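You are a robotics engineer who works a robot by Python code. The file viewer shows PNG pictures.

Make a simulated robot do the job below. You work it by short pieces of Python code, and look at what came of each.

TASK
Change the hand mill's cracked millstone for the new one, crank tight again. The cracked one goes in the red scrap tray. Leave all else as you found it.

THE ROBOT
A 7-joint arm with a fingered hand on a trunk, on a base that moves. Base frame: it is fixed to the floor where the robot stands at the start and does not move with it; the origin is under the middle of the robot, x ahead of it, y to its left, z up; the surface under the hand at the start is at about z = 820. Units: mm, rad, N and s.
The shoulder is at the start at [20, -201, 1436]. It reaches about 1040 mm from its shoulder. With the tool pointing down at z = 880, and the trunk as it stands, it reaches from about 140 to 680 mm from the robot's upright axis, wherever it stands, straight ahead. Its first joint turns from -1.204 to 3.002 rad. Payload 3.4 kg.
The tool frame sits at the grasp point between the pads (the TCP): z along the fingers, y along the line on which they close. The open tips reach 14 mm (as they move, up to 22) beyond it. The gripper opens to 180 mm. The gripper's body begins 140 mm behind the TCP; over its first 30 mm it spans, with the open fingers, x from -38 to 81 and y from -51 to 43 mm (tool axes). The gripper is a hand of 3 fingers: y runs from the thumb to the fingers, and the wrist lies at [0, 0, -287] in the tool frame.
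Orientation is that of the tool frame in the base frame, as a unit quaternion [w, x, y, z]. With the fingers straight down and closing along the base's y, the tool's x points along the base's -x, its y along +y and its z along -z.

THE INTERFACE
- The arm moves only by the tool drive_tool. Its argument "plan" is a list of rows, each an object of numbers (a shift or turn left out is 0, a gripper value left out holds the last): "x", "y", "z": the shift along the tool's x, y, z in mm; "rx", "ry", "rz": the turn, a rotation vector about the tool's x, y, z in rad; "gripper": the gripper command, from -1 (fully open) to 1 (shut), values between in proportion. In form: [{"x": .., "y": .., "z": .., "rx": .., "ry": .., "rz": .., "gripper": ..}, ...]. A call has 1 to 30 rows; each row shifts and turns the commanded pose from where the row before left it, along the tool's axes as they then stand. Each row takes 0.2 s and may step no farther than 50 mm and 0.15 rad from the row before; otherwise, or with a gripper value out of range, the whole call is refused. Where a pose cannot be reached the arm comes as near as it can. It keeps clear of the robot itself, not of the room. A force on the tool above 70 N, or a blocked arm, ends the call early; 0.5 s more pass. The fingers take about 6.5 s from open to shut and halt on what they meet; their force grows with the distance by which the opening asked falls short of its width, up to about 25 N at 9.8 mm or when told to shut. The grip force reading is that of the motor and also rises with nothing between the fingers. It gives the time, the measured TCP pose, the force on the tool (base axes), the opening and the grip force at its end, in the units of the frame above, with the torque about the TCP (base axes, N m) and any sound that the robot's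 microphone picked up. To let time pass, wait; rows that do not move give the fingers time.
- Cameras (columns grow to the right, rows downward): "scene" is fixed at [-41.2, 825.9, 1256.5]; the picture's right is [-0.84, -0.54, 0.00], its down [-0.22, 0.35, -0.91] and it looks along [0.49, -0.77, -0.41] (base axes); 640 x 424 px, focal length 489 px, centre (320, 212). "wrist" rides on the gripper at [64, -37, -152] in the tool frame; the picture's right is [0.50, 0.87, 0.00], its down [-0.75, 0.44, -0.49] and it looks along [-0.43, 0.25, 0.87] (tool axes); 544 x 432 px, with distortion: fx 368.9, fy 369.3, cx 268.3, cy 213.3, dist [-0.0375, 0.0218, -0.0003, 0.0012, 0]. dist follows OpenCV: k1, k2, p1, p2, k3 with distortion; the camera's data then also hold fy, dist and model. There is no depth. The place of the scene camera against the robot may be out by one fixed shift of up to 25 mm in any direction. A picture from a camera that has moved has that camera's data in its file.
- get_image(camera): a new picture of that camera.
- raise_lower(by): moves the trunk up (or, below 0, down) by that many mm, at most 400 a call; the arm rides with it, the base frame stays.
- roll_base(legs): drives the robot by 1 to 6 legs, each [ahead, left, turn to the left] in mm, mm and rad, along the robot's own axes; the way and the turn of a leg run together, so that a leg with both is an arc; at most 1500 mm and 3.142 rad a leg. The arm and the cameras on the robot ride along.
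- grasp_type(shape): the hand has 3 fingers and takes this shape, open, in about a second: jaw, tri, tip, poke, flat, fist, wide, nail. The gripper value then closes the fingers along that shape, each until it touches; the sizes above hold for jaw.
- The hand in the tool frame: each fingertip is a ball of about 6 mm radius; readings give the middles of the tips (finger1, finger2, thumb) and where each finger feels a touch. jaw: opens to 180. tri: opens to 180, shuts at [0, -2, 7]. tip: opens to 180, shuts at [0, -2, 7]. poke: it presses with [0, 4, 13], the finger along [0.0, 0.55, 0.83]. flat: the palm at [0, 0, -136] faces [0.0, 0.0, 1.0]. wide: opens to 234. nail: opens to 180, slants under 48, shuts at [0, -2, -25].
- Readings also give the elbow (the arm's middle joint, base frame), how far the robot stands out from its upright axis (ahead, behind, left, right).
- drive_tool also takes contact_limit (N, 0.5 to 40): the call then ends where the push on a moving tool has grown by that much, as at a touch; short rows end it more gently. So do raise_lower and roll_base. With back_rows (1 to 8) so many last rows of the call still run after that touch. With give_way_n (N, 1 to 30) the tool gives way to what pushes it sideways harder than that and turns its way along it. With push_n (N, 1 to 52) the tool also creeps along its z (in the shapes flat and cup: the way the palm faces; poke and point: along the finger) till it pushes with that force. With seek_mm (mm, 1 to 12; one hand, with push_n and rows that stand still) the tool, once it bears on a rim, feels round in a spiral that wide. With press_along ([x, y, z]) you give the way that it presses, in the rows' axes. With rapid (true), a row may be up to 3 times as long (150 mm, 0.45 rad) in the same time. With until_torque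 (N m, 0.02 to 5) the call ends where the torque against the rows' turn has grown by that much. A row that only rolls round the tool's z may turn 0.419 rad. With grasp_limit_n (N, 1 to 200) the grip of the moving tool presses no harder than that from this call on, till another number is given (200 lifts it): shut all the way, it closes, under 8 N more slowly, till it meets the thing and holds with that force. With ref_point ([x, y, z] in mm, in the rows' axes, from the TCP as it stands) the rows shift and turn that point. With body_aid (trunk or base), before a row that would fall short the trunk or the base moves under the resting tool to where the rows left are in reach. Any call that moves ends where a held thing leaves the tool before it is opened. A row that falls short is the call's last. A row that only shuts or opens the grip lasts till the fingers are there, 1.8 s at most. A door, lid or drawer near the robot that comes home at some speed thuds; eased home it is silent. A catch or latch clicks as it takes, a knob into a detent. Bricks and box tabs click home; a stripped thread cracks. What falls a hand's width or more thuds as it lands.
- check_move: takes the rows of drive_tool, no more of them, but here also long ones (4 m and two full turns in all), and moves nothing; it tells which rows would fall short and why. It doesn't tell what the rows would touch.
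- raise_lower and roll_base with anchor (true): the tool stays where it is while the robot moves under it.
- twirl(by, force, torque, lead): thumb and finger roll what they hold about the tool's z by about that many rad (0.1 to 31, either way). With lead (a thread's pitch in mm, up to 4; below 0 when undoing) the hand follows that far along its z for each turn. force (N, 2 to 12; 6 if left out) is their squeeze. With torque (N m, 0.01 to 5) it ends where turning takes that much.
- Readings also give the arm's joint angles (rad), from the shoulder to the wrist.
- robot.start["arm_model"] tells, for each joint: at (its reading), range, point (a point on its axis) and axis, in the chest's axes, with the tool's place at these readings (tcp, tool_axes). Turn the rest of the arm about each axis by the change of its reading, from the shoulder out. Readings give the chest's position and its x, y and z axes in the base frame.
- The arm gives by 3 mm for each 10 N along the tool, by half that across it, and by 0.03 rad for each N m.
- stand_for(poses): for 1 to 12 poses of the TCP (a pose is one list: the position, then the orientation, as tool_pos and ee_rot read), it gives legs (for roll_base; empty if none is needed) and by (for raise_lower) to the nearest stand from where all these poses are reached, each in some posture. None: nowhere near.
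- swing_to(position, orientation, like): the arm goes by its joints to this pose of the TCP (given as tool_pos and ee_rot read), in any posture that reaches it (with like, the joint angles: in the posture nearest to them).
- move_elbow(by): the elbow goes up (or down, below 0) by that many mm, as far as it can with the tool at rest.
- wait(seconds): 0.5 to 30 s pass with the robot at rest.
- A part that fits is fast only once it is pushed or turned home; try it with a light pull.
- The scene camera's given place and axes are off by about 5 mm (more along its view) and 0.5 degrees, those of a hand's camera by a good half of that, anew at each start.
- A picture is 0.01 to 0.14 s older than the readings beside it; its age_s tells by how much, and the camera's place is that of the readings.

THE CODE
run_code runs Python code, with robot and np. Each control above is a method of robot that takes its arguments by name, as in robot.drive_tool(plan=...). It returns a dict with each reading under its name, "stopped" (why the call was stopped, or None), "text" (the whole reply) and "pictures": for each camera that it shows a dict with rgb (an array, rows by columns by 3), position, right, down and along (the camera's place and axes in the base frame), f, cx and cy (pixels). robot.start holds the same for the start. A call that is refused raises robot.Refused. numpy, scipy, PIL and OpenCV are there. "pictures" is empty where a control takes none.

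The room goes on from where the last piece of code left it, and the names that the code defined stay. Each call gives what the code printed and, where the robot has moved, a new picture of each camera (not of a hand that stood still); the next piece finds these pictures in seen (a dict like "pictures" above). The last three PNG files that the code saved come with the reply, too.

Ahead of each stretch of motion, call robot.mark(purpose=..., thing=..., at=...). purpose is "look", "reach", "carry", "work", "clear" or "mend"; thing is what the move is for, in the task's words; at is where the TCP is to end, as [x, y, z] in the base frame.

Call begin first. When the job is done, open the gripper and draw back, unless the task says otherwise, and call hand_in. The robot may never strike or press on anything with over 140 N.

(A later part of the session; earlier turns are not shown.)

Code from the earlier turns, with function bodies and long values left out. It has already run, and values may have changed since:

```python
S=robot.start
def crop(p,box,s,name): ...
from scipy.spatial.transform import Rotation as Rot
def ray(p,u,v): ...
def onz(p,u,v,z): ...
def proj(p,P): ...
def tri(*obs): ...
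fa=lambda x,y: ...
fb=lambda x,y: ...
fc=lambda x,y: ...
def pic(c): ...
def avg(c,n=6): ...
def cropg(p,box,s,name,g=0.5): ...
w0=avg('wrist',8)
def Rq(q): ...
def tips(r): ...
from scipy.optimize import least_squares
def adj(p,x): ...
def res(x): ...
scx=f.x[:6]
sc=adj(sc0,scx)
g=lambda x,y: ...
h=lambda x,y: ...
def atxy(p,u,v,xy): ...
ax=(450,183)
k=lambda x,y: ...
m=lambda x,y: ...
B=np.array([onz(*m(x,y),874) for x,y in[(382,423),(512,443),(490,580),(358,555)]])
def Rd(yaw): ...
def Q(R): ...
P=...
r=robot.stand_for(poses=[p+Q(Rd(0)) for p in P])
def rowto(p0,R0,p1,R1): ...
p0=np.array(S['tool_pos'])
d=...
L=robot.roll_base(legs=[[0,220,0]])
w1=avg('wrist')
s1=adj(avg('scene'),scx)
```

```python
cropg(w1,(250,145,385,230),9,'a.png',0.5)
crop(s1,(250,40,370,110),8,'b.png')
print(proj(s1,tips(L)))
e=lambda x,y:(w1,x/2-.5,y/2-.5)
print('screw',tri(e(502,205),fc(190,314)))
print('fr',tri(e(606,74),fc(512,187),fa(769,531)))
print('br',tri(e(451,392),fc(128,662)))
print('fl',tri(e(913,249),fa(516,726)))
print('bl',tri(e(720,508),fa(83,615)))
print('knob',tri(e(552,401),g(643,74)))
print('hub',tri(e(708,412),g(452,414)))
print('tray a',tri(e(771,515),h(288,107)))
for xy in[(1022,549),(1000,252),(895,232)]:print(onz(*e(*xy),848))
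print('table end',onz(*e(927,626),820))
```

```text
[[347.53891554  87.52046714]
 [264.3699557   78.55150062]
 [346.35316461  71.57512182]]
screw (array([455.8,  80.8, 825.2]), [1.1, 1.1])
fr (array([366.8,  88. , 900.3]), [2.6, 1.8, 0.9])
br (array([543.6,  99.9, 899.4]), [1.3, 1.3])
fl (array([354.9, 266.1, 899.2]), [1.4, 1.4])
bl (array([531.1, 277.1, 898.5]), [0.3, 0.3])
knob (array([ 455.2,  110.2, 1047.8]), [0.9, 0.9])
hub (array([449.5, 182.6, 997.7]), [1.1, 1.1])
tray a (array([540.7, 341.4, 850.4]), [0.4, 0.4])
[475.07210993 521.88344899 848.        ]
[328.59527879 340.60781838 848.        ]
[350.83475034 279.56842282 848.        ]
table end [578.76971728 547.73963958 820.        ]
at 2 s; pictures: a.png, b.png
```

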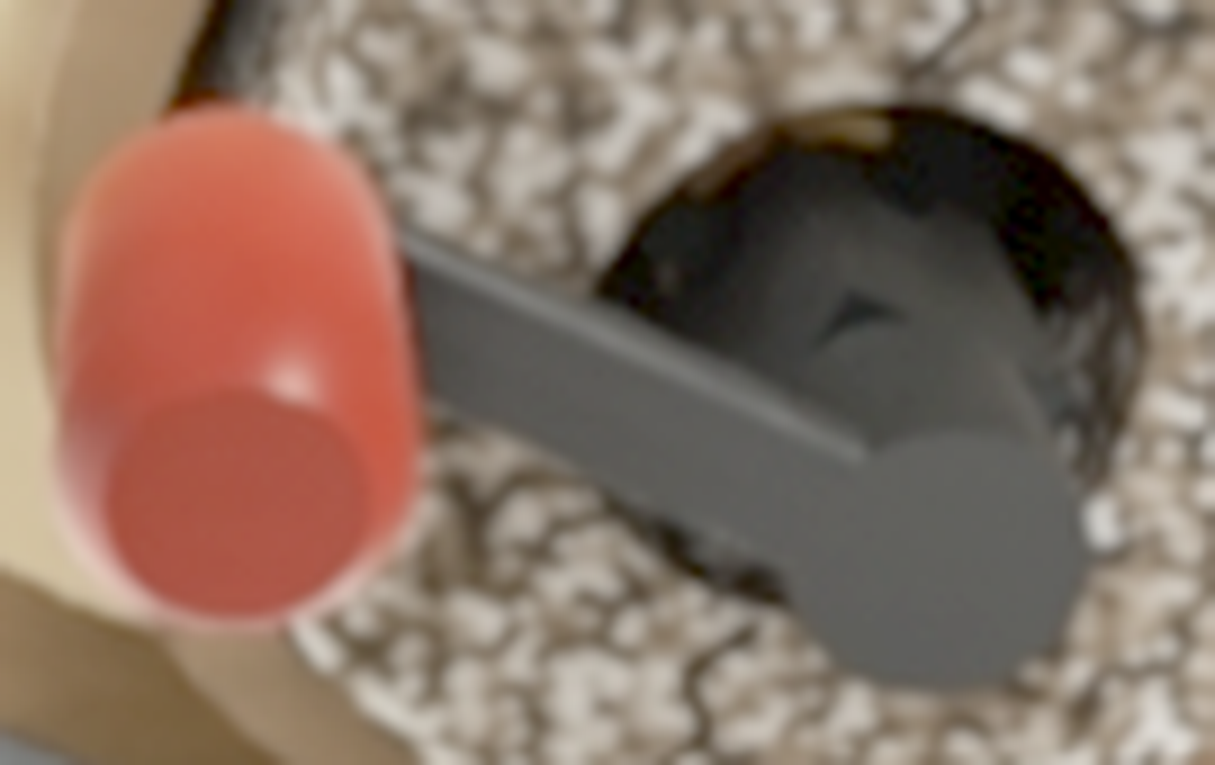

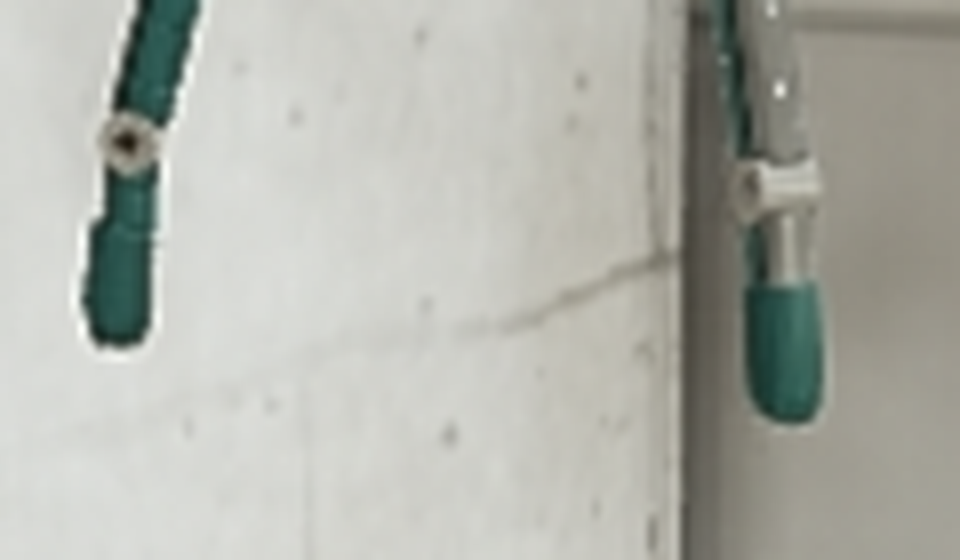

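```python
def G(o): return float(1-2*o/180)
def cur(): return np.array(L['tool_pos'],float),Rq(L['ee_rot'])
def brief(r):
    print({k:r.get(k) for k in('clock','stopped','tool_pos','wrist_force','wrist_torque','opening','finger_force')},'rot',np.degrees(Rot.from_matrix(Rq(r['ee_rot'])@np.diag([-1.,1,-1])).as_euler('zyx')).round(2),'q',r['joint angles'])
def rows_through(poses,start=None,grip=None):
    p,R=start or cur();rows=[]
    for p1,R1 in poses:
        r=rowto(p,R,p1,R1)
        if grip is not None:r['gripper']=grip
        rows.append(r);p,R=np.array(p1,float),R1
    return rows
def seg(a,b,step=30,ang=0.12,n=None,ease=False):
    (p0,R0),(p1,R1)=a,b;p0=np.array(p0,float);p1=np.array(p1,float)
    w=Rot.from_matrix(R0.T@R1).as_rotvec()
    n=n or max(1,int(np.ceil(max(np.linalg.norm(p1-p0)/step,np.linalg.norm(w)/ang))))
    ts=np.arange(1,n+1)/n
    if ease: ts=ts*ts*(3-2*ts)
    return [(p0+(p1-p0)*t,R0@Rot.from_rotvec(w*t).as_matrix()) for t in ts]
def drive(rows,**k):
    global L
    L=robot.drive_tool(plan=rows,**k);brief(L);return L
def bez(pts,n,ease=True):
    from math import comb
    pts=np.array(pts,float);m=len(pts)-1;ts=np.arange(1,n+1)/n
    if ease: ts=0.5*ts+0.5*ts*ts*(3-2*ts)
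    return [sum(comb(m,i)*t**i*(1-t)**(m-i)*pts[i] for i in range(m+1)) for t in ts]
K0=np.array([455.5,110,1030])
robot.mark(purpose='reach',thing='crank knob',at=K0.tolist())
p,R=cur()
path=[(q,Rd(0)) for q in bez([p,[455.5,110,1105],[455.5,110,1080],K0],20)]
drive(rows_through(path,grip=G(50)));print(L['text'])
w2=avg('wrist');crop(w2,(150,80,400,330),4,'a.png')
```

```text
{'clock': 7.4, 'stopped': None, 'tool_pos': [453.8, 110.0, 1031.1], 'wrist_force': [0.5, 0.3, -0.5], 'wrist_torque': [0.03, 0.0, 0.02], 'opening': 48.4, 'finger_force': 0.0} rot [-0.    0.11  0.11] q [1.072, 0.738, -1.358, 2.182, 1.194, -1.67, -0.185]
clock: 7.4
tool_pos: [453.8, 110.0, 1031.1]
ee_rot: [-0.001, 0.0, 1.0, 0.001]
wrist_force: [0.5, 0.3, -0.5]
wrist_torque: [0.03, 0.0, 0.02]
opening: 48.4
finger_force: 0.0
shape: jaw
fingertips: [[27.0, 16.5, 7.7], [-27.2, 16.1, 8.0], [0.1, -30.7, 6.6]]
joint angles: [1.072, 0.738, -1.358, 2.182, 1.194, -1.67, -0.185]
elbow: [291.9, -215.0, 1296.3]
joints allow a turn about the tool's z of: [3.316, -2.793]
trunk travel left (down, up): [-542.0, 0.0]
robot x, y, heading: [2.5, 219.5, 0.005]
stands out: [524.0, 263.0, 254.0, 516.0]
chest position: [3.7, 215.8, 1436.3]
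chest axes: [[1.0, 0.0, -0.0016], [0.0, 1.0, 0.0039], [0.0016, -0.0039, 1.0]]
at 7 s; pictures: scene, wrist, a.png
```

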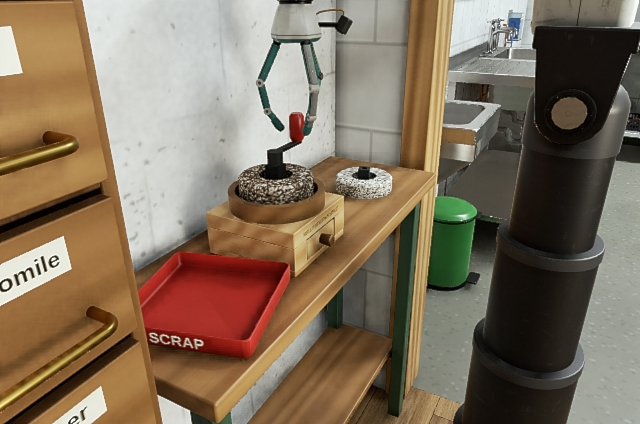

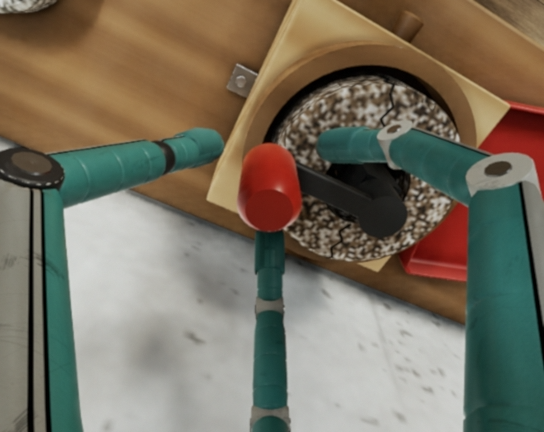

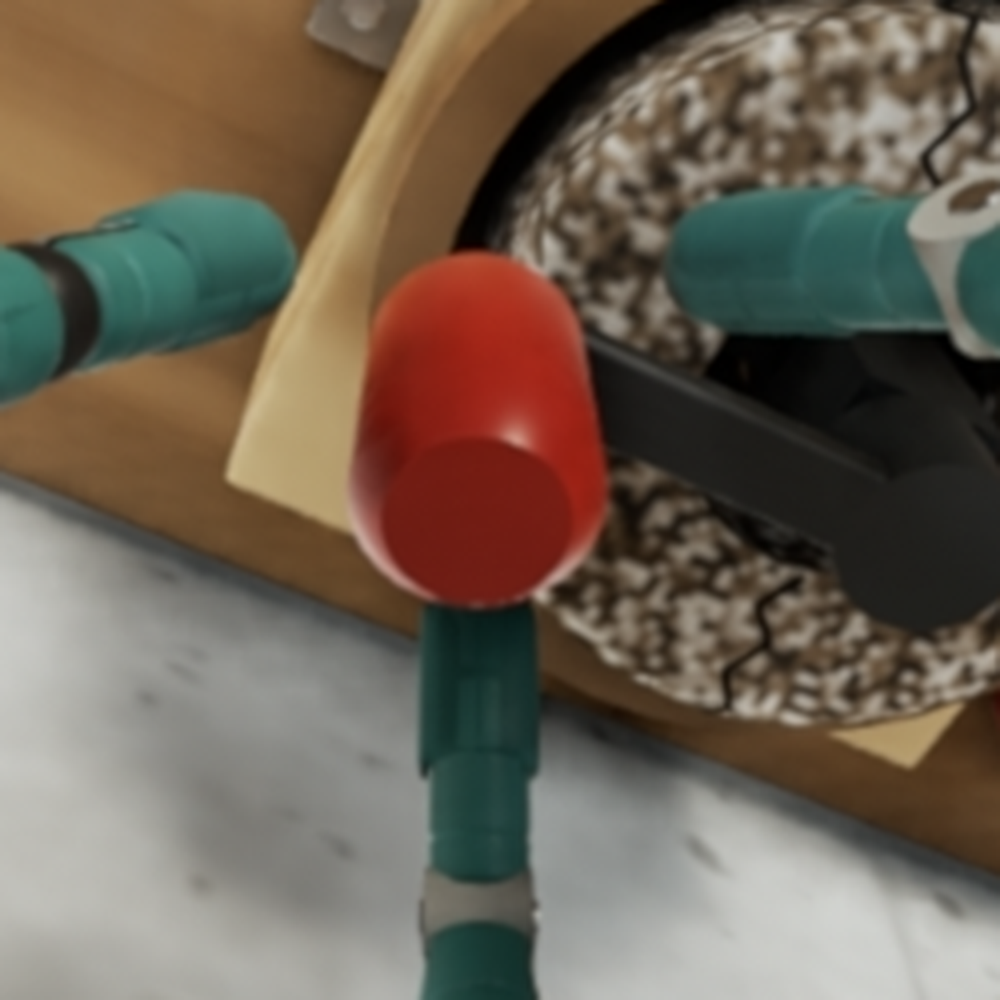

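```python
e2=lambda x,y:(w2,150+x/4-.5,80+y/4-.5)
e1=lambda x,y:(w1,250+x/9-.5,145+y/9-.5)
print('knob',tri(e2(477,520),e1(238,502),g(643,74)),onz(*e2(477,520),1047.5),onz(*e1(238,502),1047.5))
print('hub',tri(e2(930,548),e1(937,560),g(452,414)),onz(*e2(930,548),997.5),onz(*e1(937,560),997.5))
print('screw',tri(e2(362,10),e(502,205),fc(190,314)))
s2=adj(avg('scene'),scx);crop(s2,(230,0,370,200),5,'a.png')
```

```text
knob (array([ 455. ,  110.6, 1047.9]), [0.3, 0.7, 0.9]) [ 454.81544019  110.69990872 1047.5       ] [ 454.50529838  110.17350918 1047.5       ]
hub (array([449.7, 183.1, 998.1]), [0.3, 0.7, 0.5]) [449.92562273 183.8014302  997.5       ] [449.43296776 182.80092572 997.5       ]
screw (array([456.5,  81.4, 823.9]), [1.0, 1.6, 0.6])
at 7 s; pictures: a.png
```

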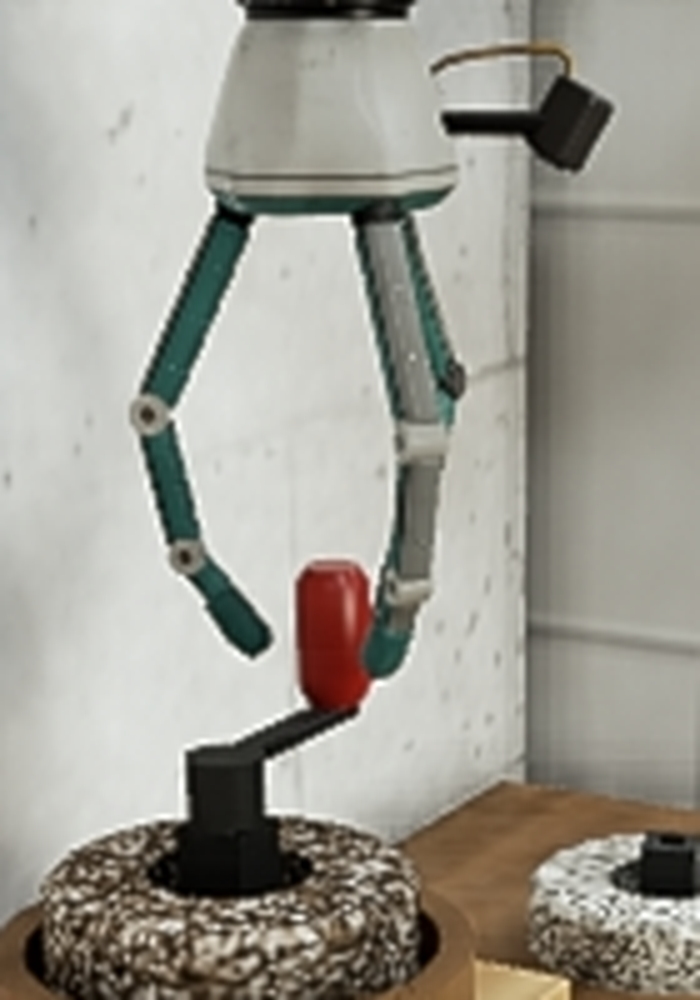

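```python
drive([dict(x=-1.0,y=0.4,z=1,gripper=1),dict(gripper=1)]);print(L['text']);print(tips(L),tips(L).mean(0))
AX=np.array([449.7,183.1]);RC=72.8
def circ(a,z,r=None): r=r or RC;return np.array([AX[0]+r*np.cos(a),AX[1]+r*np.sin(a),z])
a0=np.arctan2(110.5-AX[1],455-AX[0])
if L['opening']>15:
    robot.mark(purpose='work',thing='unscrew the crank',at=circ(a0+0.5,1030).tolist())
    drive(rows_through([(circ(a0+t,1030),Rd(0)) for t in np.linspace(0,0.5,11)[1:]],start=(circ(a0,1030),Rd(0))),contact_limit=35)
    print(L['text']);print(tips(L).mean(0))
```

```text
{'clock': 8.4, 'stopped': None, 'tool_pos': [455.7, 111.1, 1028.9], 'wrist_force': [-0.5, -0.3, -0.4], 'wrist_torque': [0.02, -0.01, -0.01], 'opening': 23.3, 'finger_force': 4.0} rot [-0.    0.11  0.11] q [1.07, 0.737, -1.36, 2.178, 1.192, -1.669, -0.187]
clock: 8.4
tool_pos: [455.7, 111.1, 1028.9]
ee_rot: [-0.001, 0.0, 1.0, 0.001]
wrist_force: [-0.5, -0.3, -0.4]
wrist_torque: [0.02, -0.01, -0.01]
opening: 23.3
finger_force: 4.0
shape: jaw
fingertips: [[14.9, 9.3, 8.0], [-18.9, 9.2, 8.3], [0.2, -18.6, 8.8]]
touch: [[11.5, 7.3, 7.7], [-13.6, 7.8, 8.0], [-1.4, -13.3, 8.0]]
joint angles: [1.07, 0.737, -1.36, 2.178, 1.192, -1.669, -0.187]
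elbow: [290.8, -210.7, 1296.3]
joints allow a turn about the tool's z of: [3.316, -2.793]
trunk travel left (down, up): [-542.0, 0.0]
robot x, y, heading: [2.5, 219.5, 0.005]
stands out: [520.0, 263.0, 254.0, 515.0]
chest position: [3.9, 215.9, 1436.3]
chest axes: [[1.0, 0.0, -0.0017], [0.0, 1.0, 0.0038], [0.0017, -0.0038, 1.0]]
[[ 440.78404843  120.41595157 1020.9484319 ]
 [ 474.58338063  120.31661937 1020.58063324]
 [ 455.48236324   92.51763676 1020.06323527]] [ 456.94993077  111.08340257 1020.53076681]
{'clock': 11.1, 'stopped': None, 'tool_pos': [488.3, 119.8, 1028.6], 'wrist_force': [-4.1, -6.0, -0.2], 'wrist_torque': [-0.04, 0.09, 0.41], 'opening': 23.4, 'finger_force': 24.7} rot [ 0.8   0.46 -0.12] q [1.096, 0.672, -1.356, 2.059, 1.208, -1.67, -0.251]
clock: 11.1
tool_pos: [488.3, 119.8, 1028.6]
ee_rot: [-0.004, -0.007, 1.0, -0.001]
wrist_force: [-4.1, -6.0, -0.2]
wrist_torque: [-0.04, 0.09, 0.41]
opening: 23.4
finger_force: 24.7
shape: jaw
fingertips: [[18.6, 2.9, 6.9], [-10.6, 11.7, 6.0], [0.4, -16.0, 5.9]]
touch: [[14.8, 1.8, 6.9], [-8.8, 10.4, 6.2], [1.0, -12.6, 5.8]]
joint angles: [1.096, 0.672, -1.356, 2.059, 1.208, -1.67, -0.251]
elbow: [307.3, -193.1, 1294.5]
joints allow a turn about the tool's z of: [3.316, -2.793]
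trunk travel left (down, up): [-542.0, 0.0]
robot x, y, heading: [2.5, 219.5, 0.005]
stands out: [548.0, 263.0, 254.0, 497.0]
chest position: [2.9, 212.7, 1435.9]
chest axes: [[1.0, -0.0001, -0.0012], [0.0001, 1.0, 0.0056], [0.0012, -0.0056, 1.0]]
[ 485.45685831  119.28132157 1022.35689125]
at 11 s; pictures: scene, wrist
```

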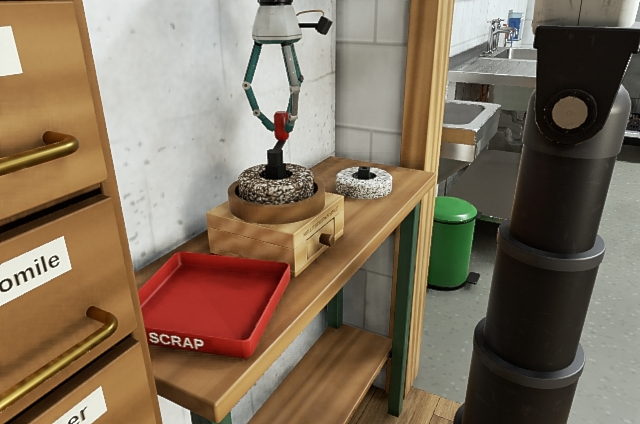

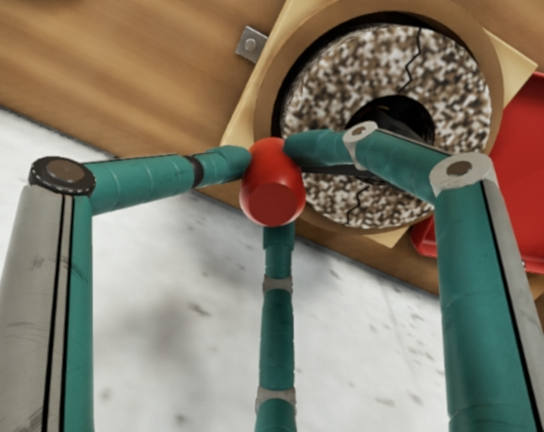

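```python
ang=0.5
robot.mark(purpose='work',thing='unscrew the crank',at=circ(a0+np.pi,1030).tolist())
ts=np.linspace(ang,np.pi,15)[1:]
path=[(circ(a0+t,1030),Rd(min(0.52,0.13*(i+1)))) for i,t in enumerate(ts)]
drive(rows_through(path,start=(circ(a0+ang,1030),Rd(0)),grip=1),grasp_limit_n=4);ang=np.pi
print(L['text']);print(tips(L).mean(0),circ(a0+ang,1030))
s3=adj(avg('scene'),scx);cropg(s3,(225,105,330,225),9,'a.png',0.6)
```

```text
{'clock': 14.4, 'stopped': None, 'tool_pos': [446.6, 257.7, 1030.5], 'wrist_force': [2.0, 1.8, 2.1], 'wrist_torque': [0.02, 0.0, -0.02], 'opening': 21.9, 'finger_force': 3.9} rot [29.91  0.03  0.11] q [1.14, 0.389, -1.461, 2.037, 1.183, -1.695, -0.492]
clock: 14.4
tool_pos: [446.6, 257.7, 1030.5]
ee_rot: [0.0, -0.258, 0.966, 0.001]
wrist_force: [2.0, 1.8, 2.1]
wrist_torque: [0.02, 0.0, -0.02]
opening: 21.9
finger_force: 3.9
shape: jaw
fingertips: [[7.6, 3.8, 5.6], [-19.5, 9.9, 8.2], [-0.2, -16.9, 6.8]]
touch: [-, [-17.2, 5.8, 7.6], [-4.2, -13.3, 7.4]]
joint angles: [1.14, 0.389, -1.461, 2.037, 1.183, -1.695, -0.492]
elbow: [356.2, -96.8, 1286.6]
joints allow a turn about the tool's z of: [3.665, -2.618]
trunk travel left (down, up): [-542.0, 0.0]
robot x, y, heading: [2.5, 219.5, 0.005]
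stands out: [488.0, 263.0, 254.0, 385.0]
chest position: [3.9, 216.5, 1437.2]
chest axes: [[1.0, 0.0, -0.0019], [0.0, 1.0, 0.0023], [0.0019, -0.0023, 1.0]]
[ 450.62452448  258.79964867 1023.63336748] [ 444.39950492  255.70678172 1030.        ]
at 14 s; pictures: scene, wrist, a.png
```

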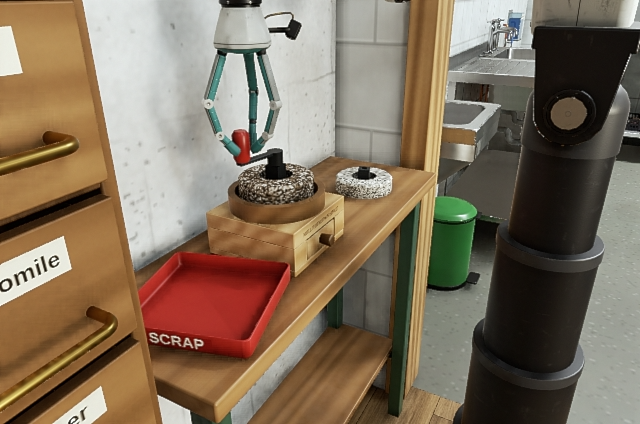

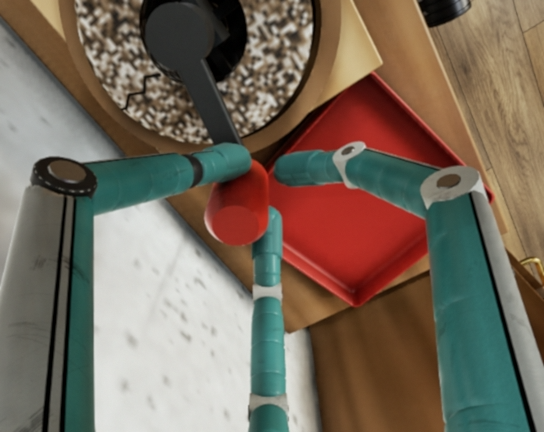

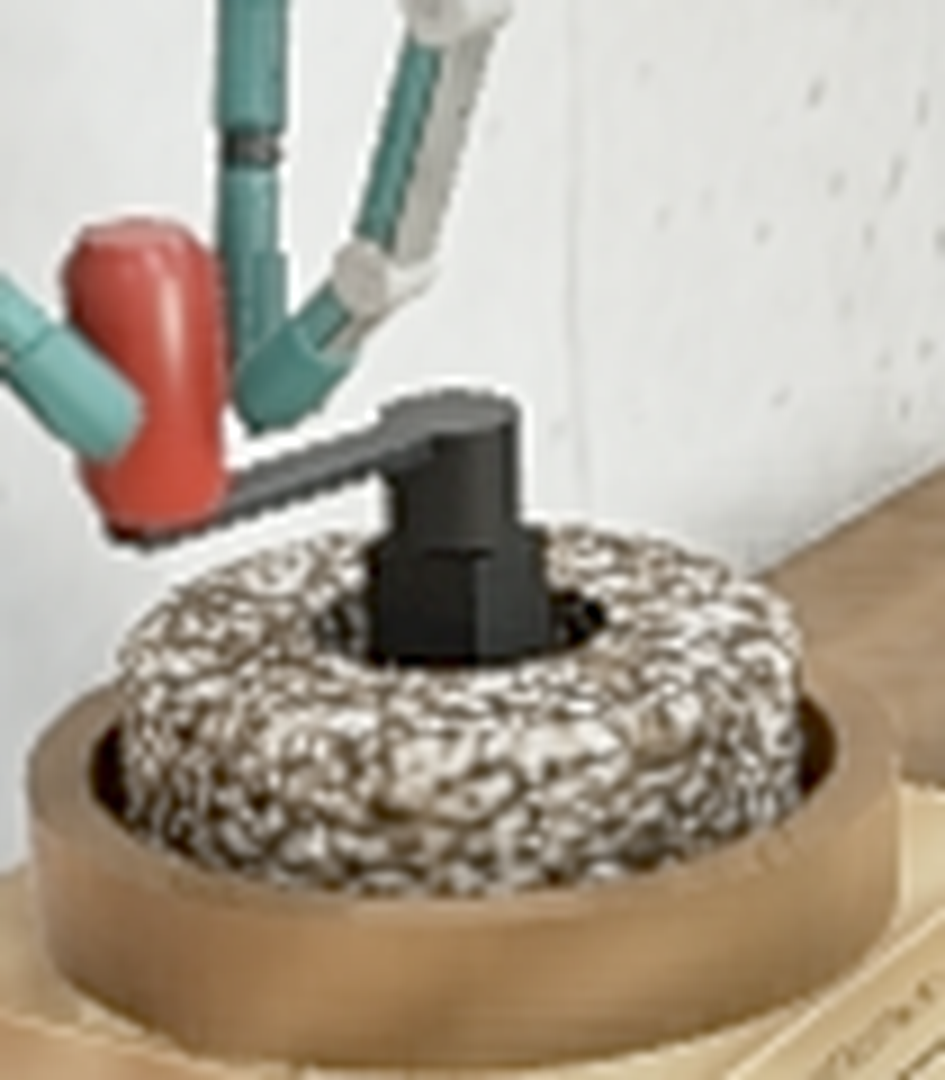

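```python
def hubedge(p,cols=range(268,283)):
    a=np.array(p['rgb'],float).mean(2);out=[]
    for c in cols:
        v=a[140:153,c];hi=np.median(v[:3]);lo=a[152,c];th=(hi+75)/2
        i=np.argmax(v<th)
        out.append(round(140+i-1+(v[i-1]-th)/(v[i-1]-v[i]),2) if i>0 else None)
    return out
print(np.array(hubedge(s1),float));print(np.array(hubedge(s3),float))
w3=avg('wrist');cropg(w3,(120,0,320,260),4,'a.png',0.6)
```

```text
[149.46 149.06 148.63 148.56 148.49 148.5  148.42 148.35 148.36 147.67
 147.37 146.65 146.36 145.65 145.44]
[149.19 148.63 148.49 148.41 147.97 147.96 147.63 147.62 147.63 147.95
 147.92 147.99 148.58 148.61 149.49]
at 14 s; pictures: a.png
```

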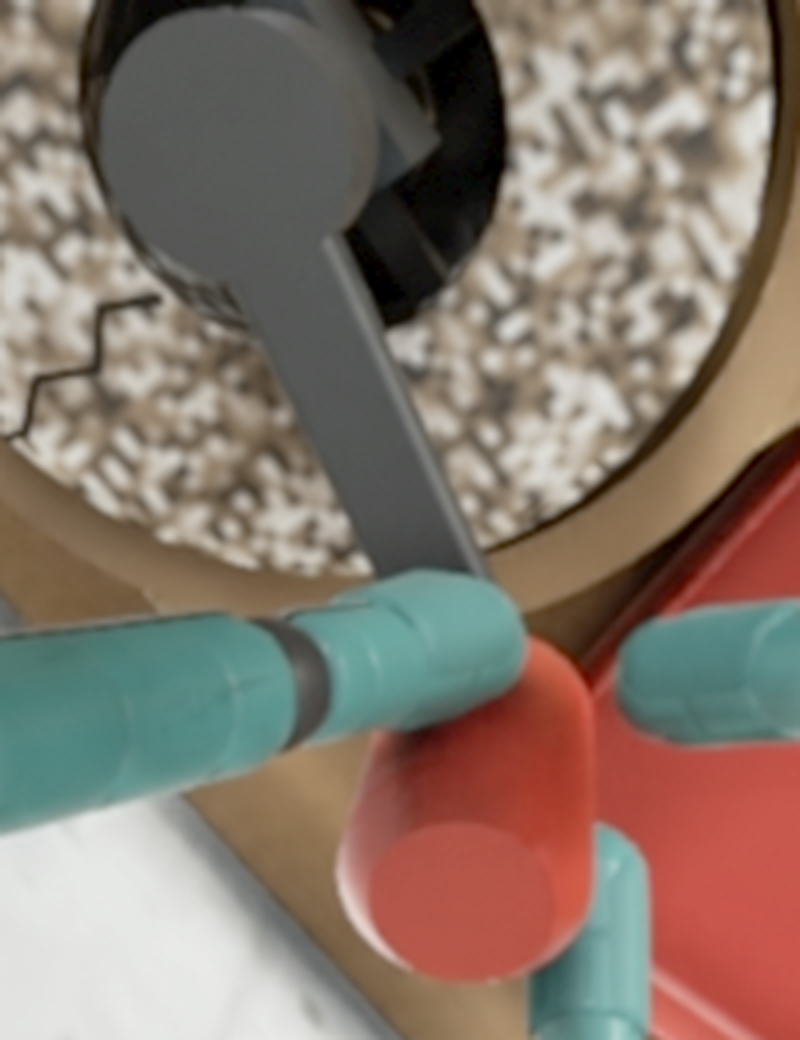

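```python
kn=onz(w3,234.8,225,1049);hb=onz(w3,120+232/4-.5,147/4-.5,999);print(kn,hb,np.linalg.norm(kn[:2]-hb[:2]))
ca=np.arctan2(kn[1]-AX[1],kn[0]-AX[0]);print(np.degrees(ca),np.degrees(np.arctan2(*(kn-hb)[1::-1])))
def yawof(R): M=R@np.diag([-1.,1,-1]);return np.arctan2(M[1,0],M[0,0])
def sm(t): t=np.clip(t,0,1);return t*t*(3-2*t)
y1=ca-np.radians(210)
p,R=cur();y0=yawof(R)
pts=bez([p,p+[6,0,60],[448,240,1095],[*AX,1095],[*AX,1062]],28)
path=[(q,Rd(y0+(y1-y0)*np.clip((i-5)/22,0,1))) for i,q in enumerate(pts)]
print(np.round(pts[:8]))
rows=rows_through(path,grip=G(52))
print(robot.check_move(plan=rows+[dict(z=68)])['text'])
```

```text
[ 461.26965009  256.74523779 1049.        ] [450.14546837 184.0024051  999.        ] 73.58849860200026
81.07181900688502 81.30541508080456
[[ 447.  258. 1035.]
 [ 448.  257. 1040.]
 [ 448.  257. 1046.]
 [ 448.  257. 1051.]
 [ 449.  256. 1057.]
 [ 449.  254. 1062.]
 [ 449.  253. 1067.]
 [ 450.  251. 1072.]]
every row is in reach
fingertips at the last pose, as now bent (base frame): [[455.0, 184.0, 988.0], [443.0, 159.0, 985.0], [435.0, 192.0, 986.0]]
at 14 s; pictures: scene, wrist
```

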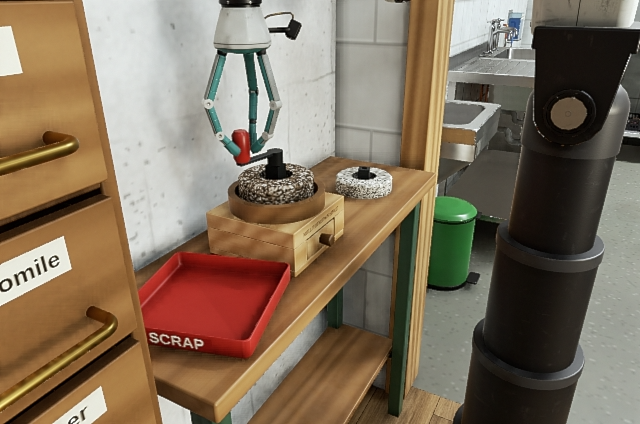

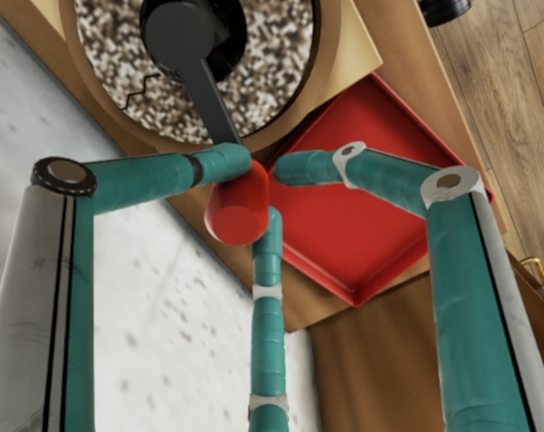

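```python
robot.mark(purpose='reach',thing='crank hub',at=[*AX.tolist(),994])
drive([dict(gripper=G(52))]+rows,grasp_limit_n=200)
w4=avg('wrist');cropg(w4,(170,0,370,260),4,'a.png',0.6)
drive(rows_through(seg(cur(),([*AX,994],Rd(y1)),n=6,ease=True)));print(L['text'])
w5=avg('wrist');cropg(w5,(170,0,370,260),4,'b.png',0.6)
```

```text
{'clock': 21.8, 'stopped': None, 'tool_pos': [448.5, 181.8, 1060.8], 'wrist_force': [0.2, -0.1, 0.2], 'wrist_torque': [0.0, 0.02, -0.05], 'opening': 52.4, 'finger_force': 0.0} rot [-129.18    0.31   -0.15] q [1.136, 0.567, -1.358, 2.159, 1.251, -1.751, 2.208]
{'clock': 23.4, 'stopped': None, 'tool_pos': [449.1, 182.9, 994.2], 'wrist_force': [-0.2, -0.2, 0.1], 'wrist_torque': [-0.03, 0.02, 0.0], 'opening': 52.4, 'finger_force': 0.2} rot [-1.2907e+02 -5.0000e-02  1.5000e-01] q [1.04, 0.56, -1.431, 2.093, 1.105, -1.66, 2.159]
clock: 23.4
tool_pos: [449.1, 182.9, 994.2]
ee_rot: [-0.001, 0.903, 0.43, 0.001]
wrist_force: [-0.2, -0.2, 0.1]
wrist_torque: [-0.03, 0.02, 0.0]
opening: 52.4
finger_force: 0.2
shape: jaw
fingertips: [[27.5, 16.6, 6.2], [-27.7, 16.2, 7.3], [0.2, -30.9, 6.9]]
joint angles: [1.04, 0.56, -1.431, 2.093, 1.105, -1.66, 2.159]
elbow: [317.8, -159.1, 1267.6]
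joints allow a turn about the tool's z of: [1.047, -5.236]
trunk travel left (down, up): [-542.0, 0.0]
robot x, y, heading: [2.5, 219.5, 0.005]
stands out: [523.0, 263.0, 254.0, 452.0]
chest position: [3.8, 216.8, 1435.1]
chest axes: [[1.0, 0.0, -0.0019], [0.0, 1.0, 0.0032], [0.0019, -0.0032, 1.0]]
at 23 s; pictures: scene, wrist, a.png, b.png
```

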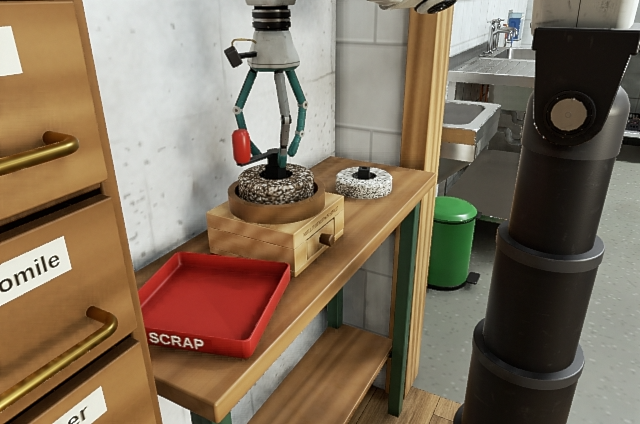

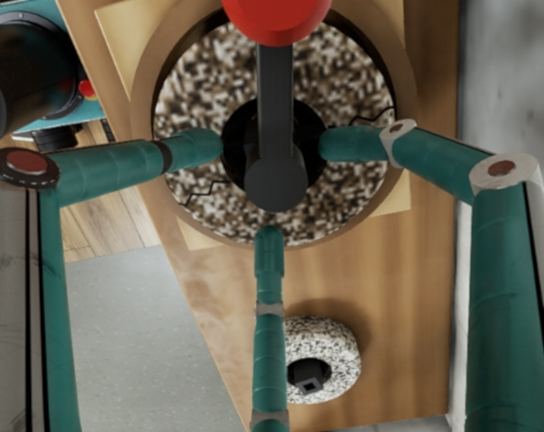

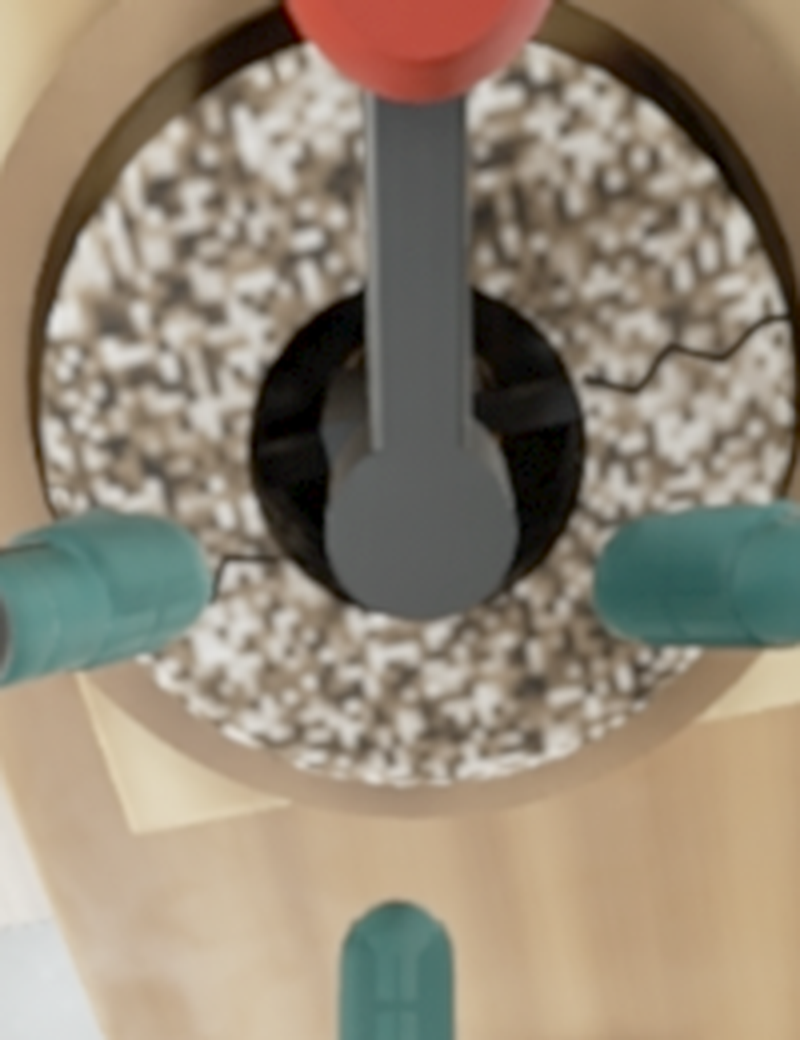

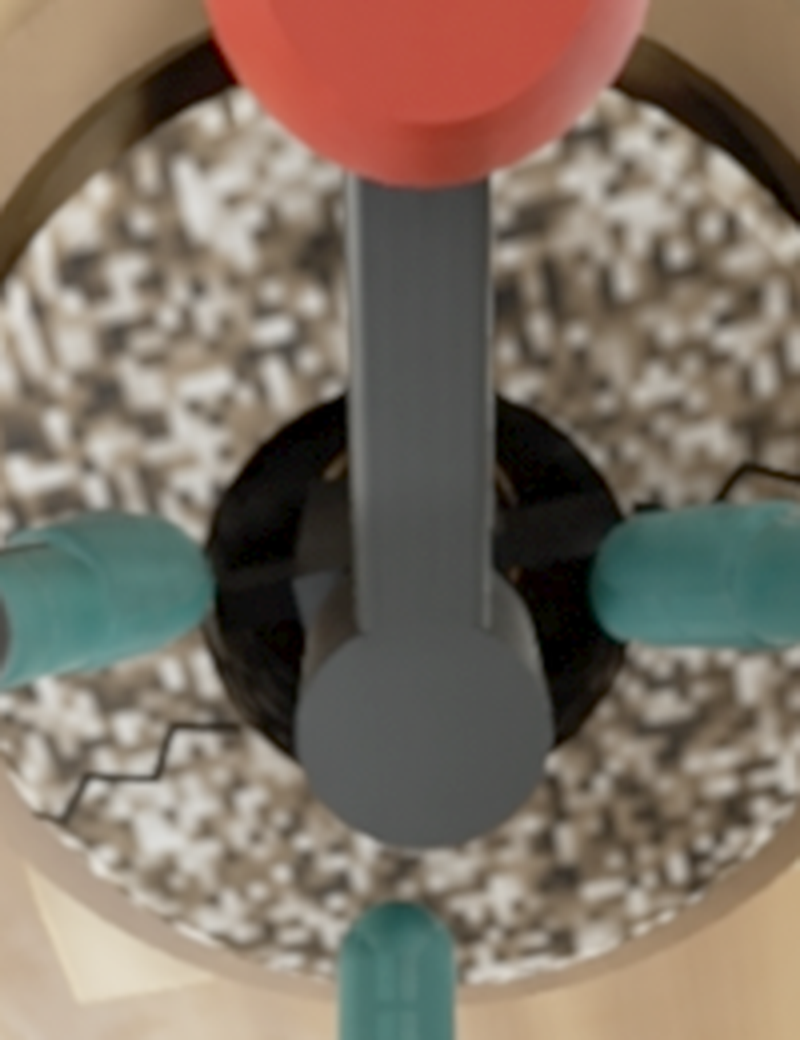

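```python
print(onz(w5,275.8,183.3,999),onz(w4,170+422/4-.5,533/4-.5,999),proj(w5,cur()[0]),proj(w5,tips(L)))
p,R=cur()
CAMp=R.T@(w5['position']-p);CAMR=R.T@np.array([w5['right'],w5['down'],w5['along']]).T;print(CAMp,CAMR)
def wadj(p,x):
    q=dict(p);M=np.array([p['right'],p['down'],p['along']]).T
    q['position']=p['position']+M@x[:3];M=M@Rot.from_rotvec(x[3:6]).as_matrix()
    q['right'],q['down'],q['along']=M.T;return q
c4=lambda x,y:(w4,170+x/4-.5,y/4-.5);c5=lambda x,y:(w5,170+x/4-.5,y/4-.5)
OBS={'hub':[(e1(937,560),0),(e2(930,548),0),((w3,120+232/4-.5,147/4-.5),1.1),(c4(422,533),1.1),(c5(425,735),1.1)],
'fr':[(e(606,74),0),(fc(512,187),0),(c4(134,833),0),(c5(78,1001),0)],
'knob':[(e2(477,520),0),(e1(238,502),0)],
'screw':[(e2(362,10),0),(e(502,205),0),(fc(190,314),0)],
'new':[(m(436,500),0),((w5,307.5,385.5),0)]}
def res(x):
    r=list(x[:3]/2.5)+list(x[3:6]/0.005)
    for i,(n,ob) in enumerate(OBS.items()):
        for (p,u,v),dz in ob:r+=list((proj(wadj(p,x),x[6+3*i:9+3*i]+[0,0,dz])[0]-(u,v))/0.8)
    return r
x0=np.r_[np.zeros(6),np.concatenate([tri(*[o for o,d in ob])[0] for ob in OBS.values()])]
f=least_squares(res,x0,loss='soft_l1');print(f.x[:6].round(4),f.x[6:].reshape(-1,3).round(1),np.round(f.fun,1));wx=f.x[:6]
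print(proj(wadj(w5,wx),tips(L)))
cropg(w5,(270,340,350,420),10,'a.png',0.6)
```

```text
[453.14148995 189.10684075 999.        ] [453.62507582 189.8577126  999.        ] [[268.90228945 192.32116817]] [[330.88476436 155.61739764]
 [269.12824907 241.52511882]
 [210.47885603 154.79047557]]
[  65.11827902  -38.00003449 -152.19112036] [[ 5.00691485e-01 -7.52629089e-01 -4.27591838e-01]
 [ 8.65609473e-01  4.35323225e-01  2.47435813e-01]
 [-8.41838188e-05 -4.94019549e-01  8.69429870e-01]]
[-0.8696  0.5463  0.3642 -0.011   0.005  -0.0084] [[ 452.6  186.2  996.6]
 [ 369.1   90.2  899.2]
 [ 461.4  114.6 1038.6]
 [ 460.1   83.9  827.4]
 [ 448.8 -141.4  872.5]] [-0.3  0.2  0.1 -2.2  1.  -1.7  0.1  0.2 -0.5  0.5  0.1 -0.2 -0.7  0.4
  0.1 -0.5 -0.1  1.5  0.3 -1.9 -0.4  0.4  0.3 -0.1  0.3  0.2 -0.4 -0.3
  0.4 -1.3 -0.2  0.9 -0.4  0.4  0.5 -0.7  1.4  0.1]
[[331.66387352 150.71908617]
 [268.75060002 236.45882106]
 [210.81181824 148.7765336 ]]
at 23 s; pictures: a.png
```

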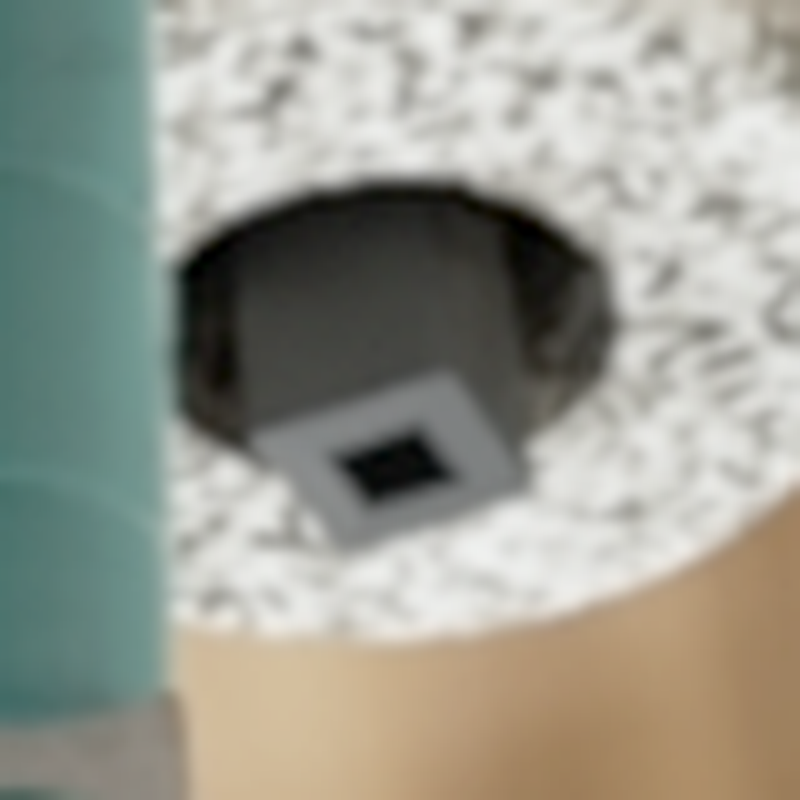

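```python
OBS['new'][1]=((w5,270+39.3-.5,340+46.4-.5),0)
def res2(x): return res(x)+[(x[12]-457.7)/0.5,(x[13]-111.5)/0.5,(x[14]-1047.5)/2,(x[8]-997.8)/2,(x[14]-x[8]-49.5)/1]
f=least_squares(res2,x0,loss='soft_l1');print(f.x[:6].round(4),f.x[6:].reshape(-1,3).round(1),np.round(f.fun,1));wx=f.x[:6]
AX=np.array([452.6,185.8])
def ccen(T):
    A=2*(T[1:,:2]-T[0,:2]);b=(T[1:,:2]**2).sum(1)-(T[0,:2]**2).sum();c=np.linalg.solve(A,b);return c.round(2),round(float(np.linalg.norm(T[0,:2]-c)),2),T[:,2].round(1)
drive(rows_through([([*AX,994],Rd(y1))],grip=G(40))+[dict(gripper=1),dict(gripper=1)]);print(L['text']);print(ccen(tips(L)))
```

```text
[-1.0004  1.0131 -0.2346 -0.0105  0.005  -0.007 ] [[ 452.5  186.2  997.5]
 [ 369.    90.3  899.7]
 [ 457.7  112.  1047.4]
 [ 460.1   83.9  828.1]
 [ 449.  -141.5  873.6]] [-0.4  0.4 -0.1 -2.1  1.  -1.4  0.3  0.2 -0.1  0.4  0.  -0.2 -0.7  0.6
  0.3 -0.3 -0.1  1.4  0.4 -2.3 -0.4  0.5  0.4 -0.2 -0.2  0.1 -0.4 -0.7
  0.4 -1.2 -0.3  1.1 -0.3  0.3  0.2 -0.3  0.4  0.  -0.1  1.  -0.1 -0.2
  0.4]
{'clock': 25.3, 'stopped': None, 'tool_pos': [453.4, 186.3, 993.4], 'wrist_force': [0.9, 0.9, -0.3], 'wrist_torque': [-0.05, -0.05, 0.02], 'opening': 25.2, 'finger_force': 17.4} rot [-128.56   -0.25   -0.26] q [1.044, 0.55, -1.435, 2.077, 1.103, -1.66, 2.15]
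clock: 25.3
tool_pos: [453.4, 186.3, 993.4]
ee_rot: [0.003, 0.901, 0.434, 0.001]
wrist_force: [0.9, 0.9, -0.3]
mean force: [-0.41, -0.36, 0.03]
wrist_torque: [-0.05, -0.05, 0.02]
opening: 25.2
finger_force: 17.4
shape: jaw
fingertips: [[13.5, 7.7, 6.7], [-14.1, 9.7, 7.5], [-0.6, -16.7, 5.9]]
touch: [[11.2, 5.4, 7.3], [-12.3, 7.4, 6.2], [0.1, -13.9, 6.3]]
joint angles: [1.044, 0.55, -1.435, 2.077, 1.103, -1.66, 2.15]
elbow: [320.5, -153.6, 1266.2]
joints allow a turn about the tool's z of: [1.047, -5.236]
trunk travel left (down, up): [-542.0, 0.0]
robot x, y, heading: [2.5, 219.5, 0.005]
stands out: [518.0, 263.0, 254.0, 448.0]
chest position: [3.9, 216.8, 1435.0]
chest axes: [[1.0, 0.0, -0.0019], [0.0, 1.0, 0.0032], [0.0019, -0.0032, 1.0]]
(array([452.66, 185.67]), 16.48, array([986.7, 986. , 987.4]))
at 25 s; pictures: scene, wrist
```

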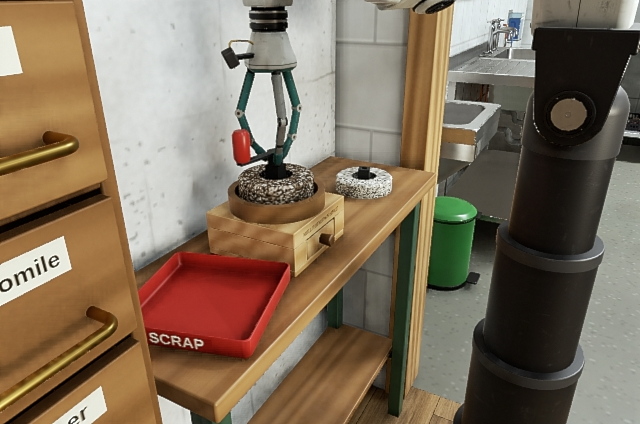

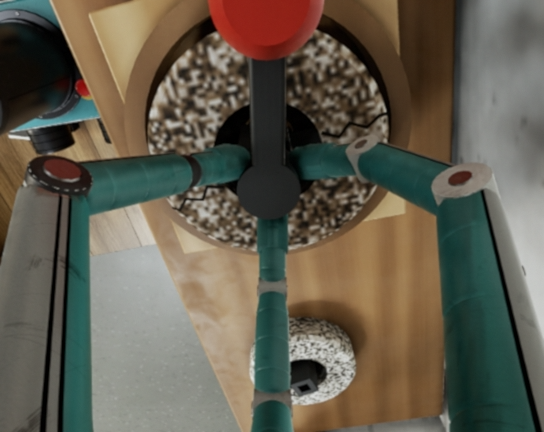

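```python
robot.mark(purpose='work',thing='unscrew the crank',at=[*AX.tolist(),998])
def roll(total,dz,n):
    return [dict(rz=total/n,z=dz/n) for i in range(n)]
try:
    drive(roll(-5.1,-4,17)+[{'z':0}]*3,until_torque=1.0)
except robot.Refused as ex:
    print(ex)
    rows=[dict(rz=-0.15,z=-2)]+[dict(rz=-0.3)]*16+[dict(rz=-0.15,z=-2)]+[{'z':0}]*3
    drive(rows,until_torque=1.0)
print(L['text']);print(ccen(tips(L)))
s4=adj(avg('scene'),scx);cropg(s4,(225,105,330,225),9,'a.png',0.6);print(np.array(hubedge(s4),float))
```

```text
{'clock': 29.6, 'stopped': None, 'tool_pos': [453.4, 183.6, 994.8], 'wrist_force': [-1.9, -2.5, -4.4], 'wrist_torque': [-0.06, 0.03, -0.11], 'opening': 24.8, 'finger_force': 25.0} rot [ 1.6345e+02 -1.6000e-01 -4.9000e-01] q [1.513, 0.525, -1.95, 2.093, 1.311, -1.257, -2.805]
clock: 29.6
tool_pos: [453.4, 183.6, 994.8]
ee_rot: [0.004, 0.99, -0.144, 0.002]
wrist_force: [-1.9, -2.5, -4.4]
mean force: [-2.38, -2.04, -4.49]
wrist_torque: [-0.06, 0.03, -0.11]
opening: 24.8
finger_force: 25.0
shape: jaw
fingertips: [[13.5, 7.7, 6.7], [-14.0, 9.4, 6.4], [-0.6, -16.7, 5.9]]
touch: [[11.4, 6.3, 6.5], [-12.8, 7.2, 5.7], [0.0, -14.7, 5.8]]
joint angles: [1.513, 0.525, -1.95, 2.093, 1.311, -1.257, -2.805]
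elbow: [365.4, -145.7, 1404.8]
joints allow a turn about the tool's z of: [6.109, -0.175]
trunk travel left (down, up): [-542.0, 0.0]
robot x, y, heading: [2.5, 219.5, 0.005]
stands out: [548.0, 263.0, 254.0, 450.0]
chest position: [5.3, 213.9, 1434.9]
chest axes: [[1.0, 0.0, -0.0025], [0.0001, 1.0, 0.0039], [0.0025, -0.0039, 1.0]]
(array([452.74, 184.07]), 16.39, array([988.2, 988.4, 988.8]))
[147.96 143.53    nan    nan 140.5  142.57 144.88 142.5  142.7  145.36
 147.6  147.56 147.64 148.33 148.62]
at 30 s; pictures: scene, wrist, a.png
```

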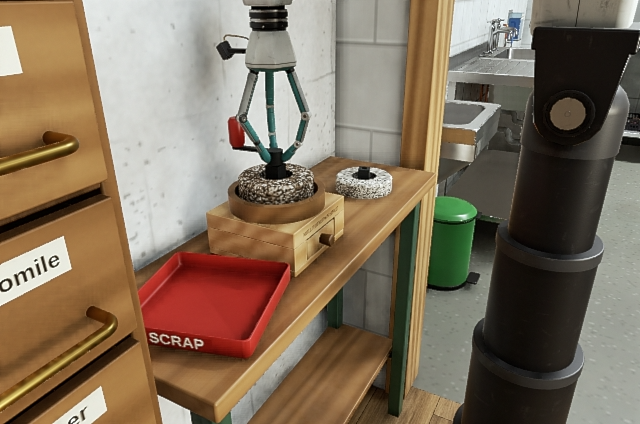

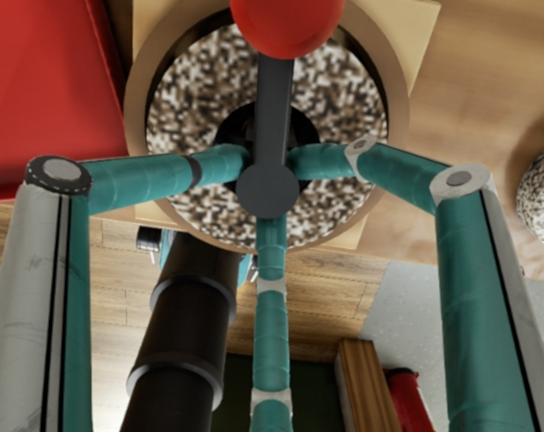

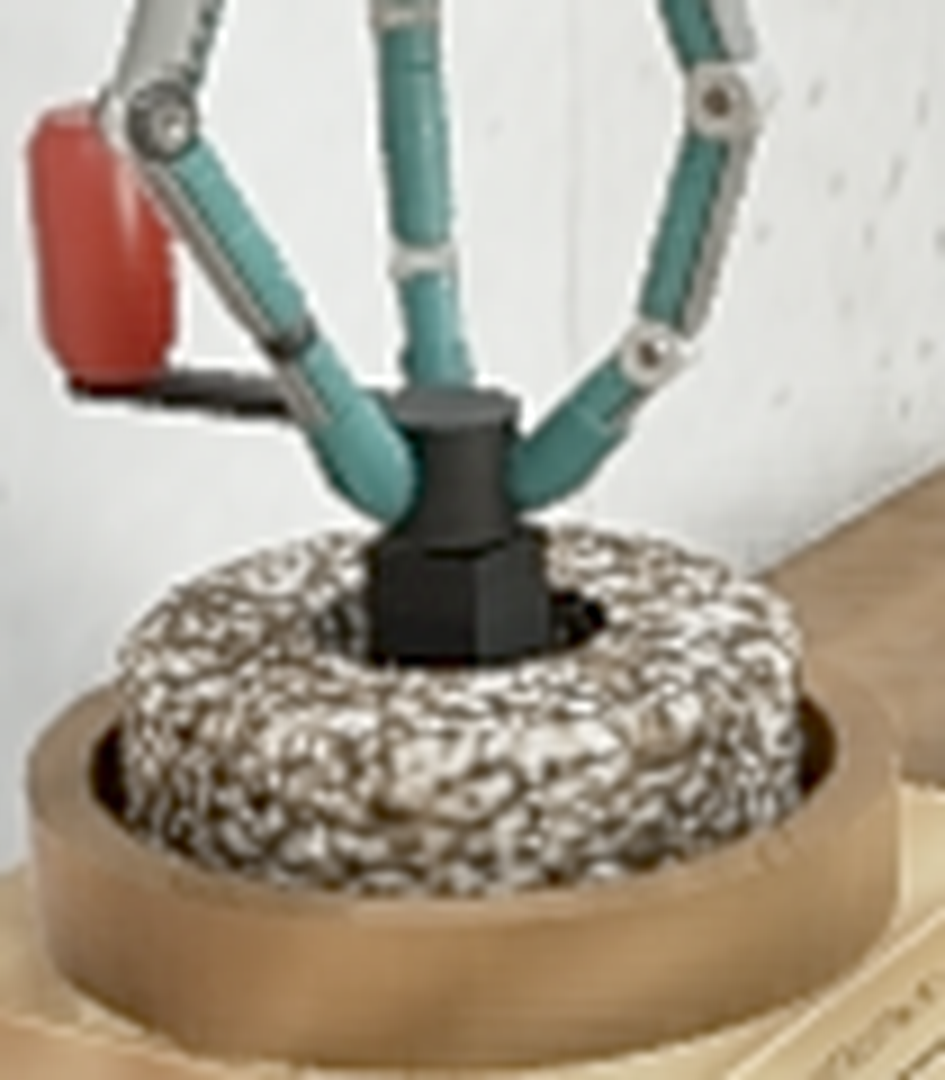

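```python
drive([dict(z=-1.5),dict(z=-1.5)]+[{'z':0}]*3,contact_limit=8);print(L.get('mean force'),ccen(tips(L)))
```

```text
{'clock': 30.8, 'stopped': None, 'tool_pos': [453.3, 183.5, 995.2], 'wrist_force': [-0.9, -2.3, -10.4], 'wrist_torque': [-0.1, 0.03, -0.08], 'opening': 24.8, 'finger_force': 25.0} rot [ 1.6345e+02 -5.0000e-02 -4.7000e-01] q [1.515, 0.524, -1.95, 2.094, 1.312, -1.26, -2.801]
[-1.38, -3.07, -10.2] (array([452.63, 183.97]), 16.39, array([988.6, 988.8, 989.2]))
at 31 s; pictures: scene, wrist
```

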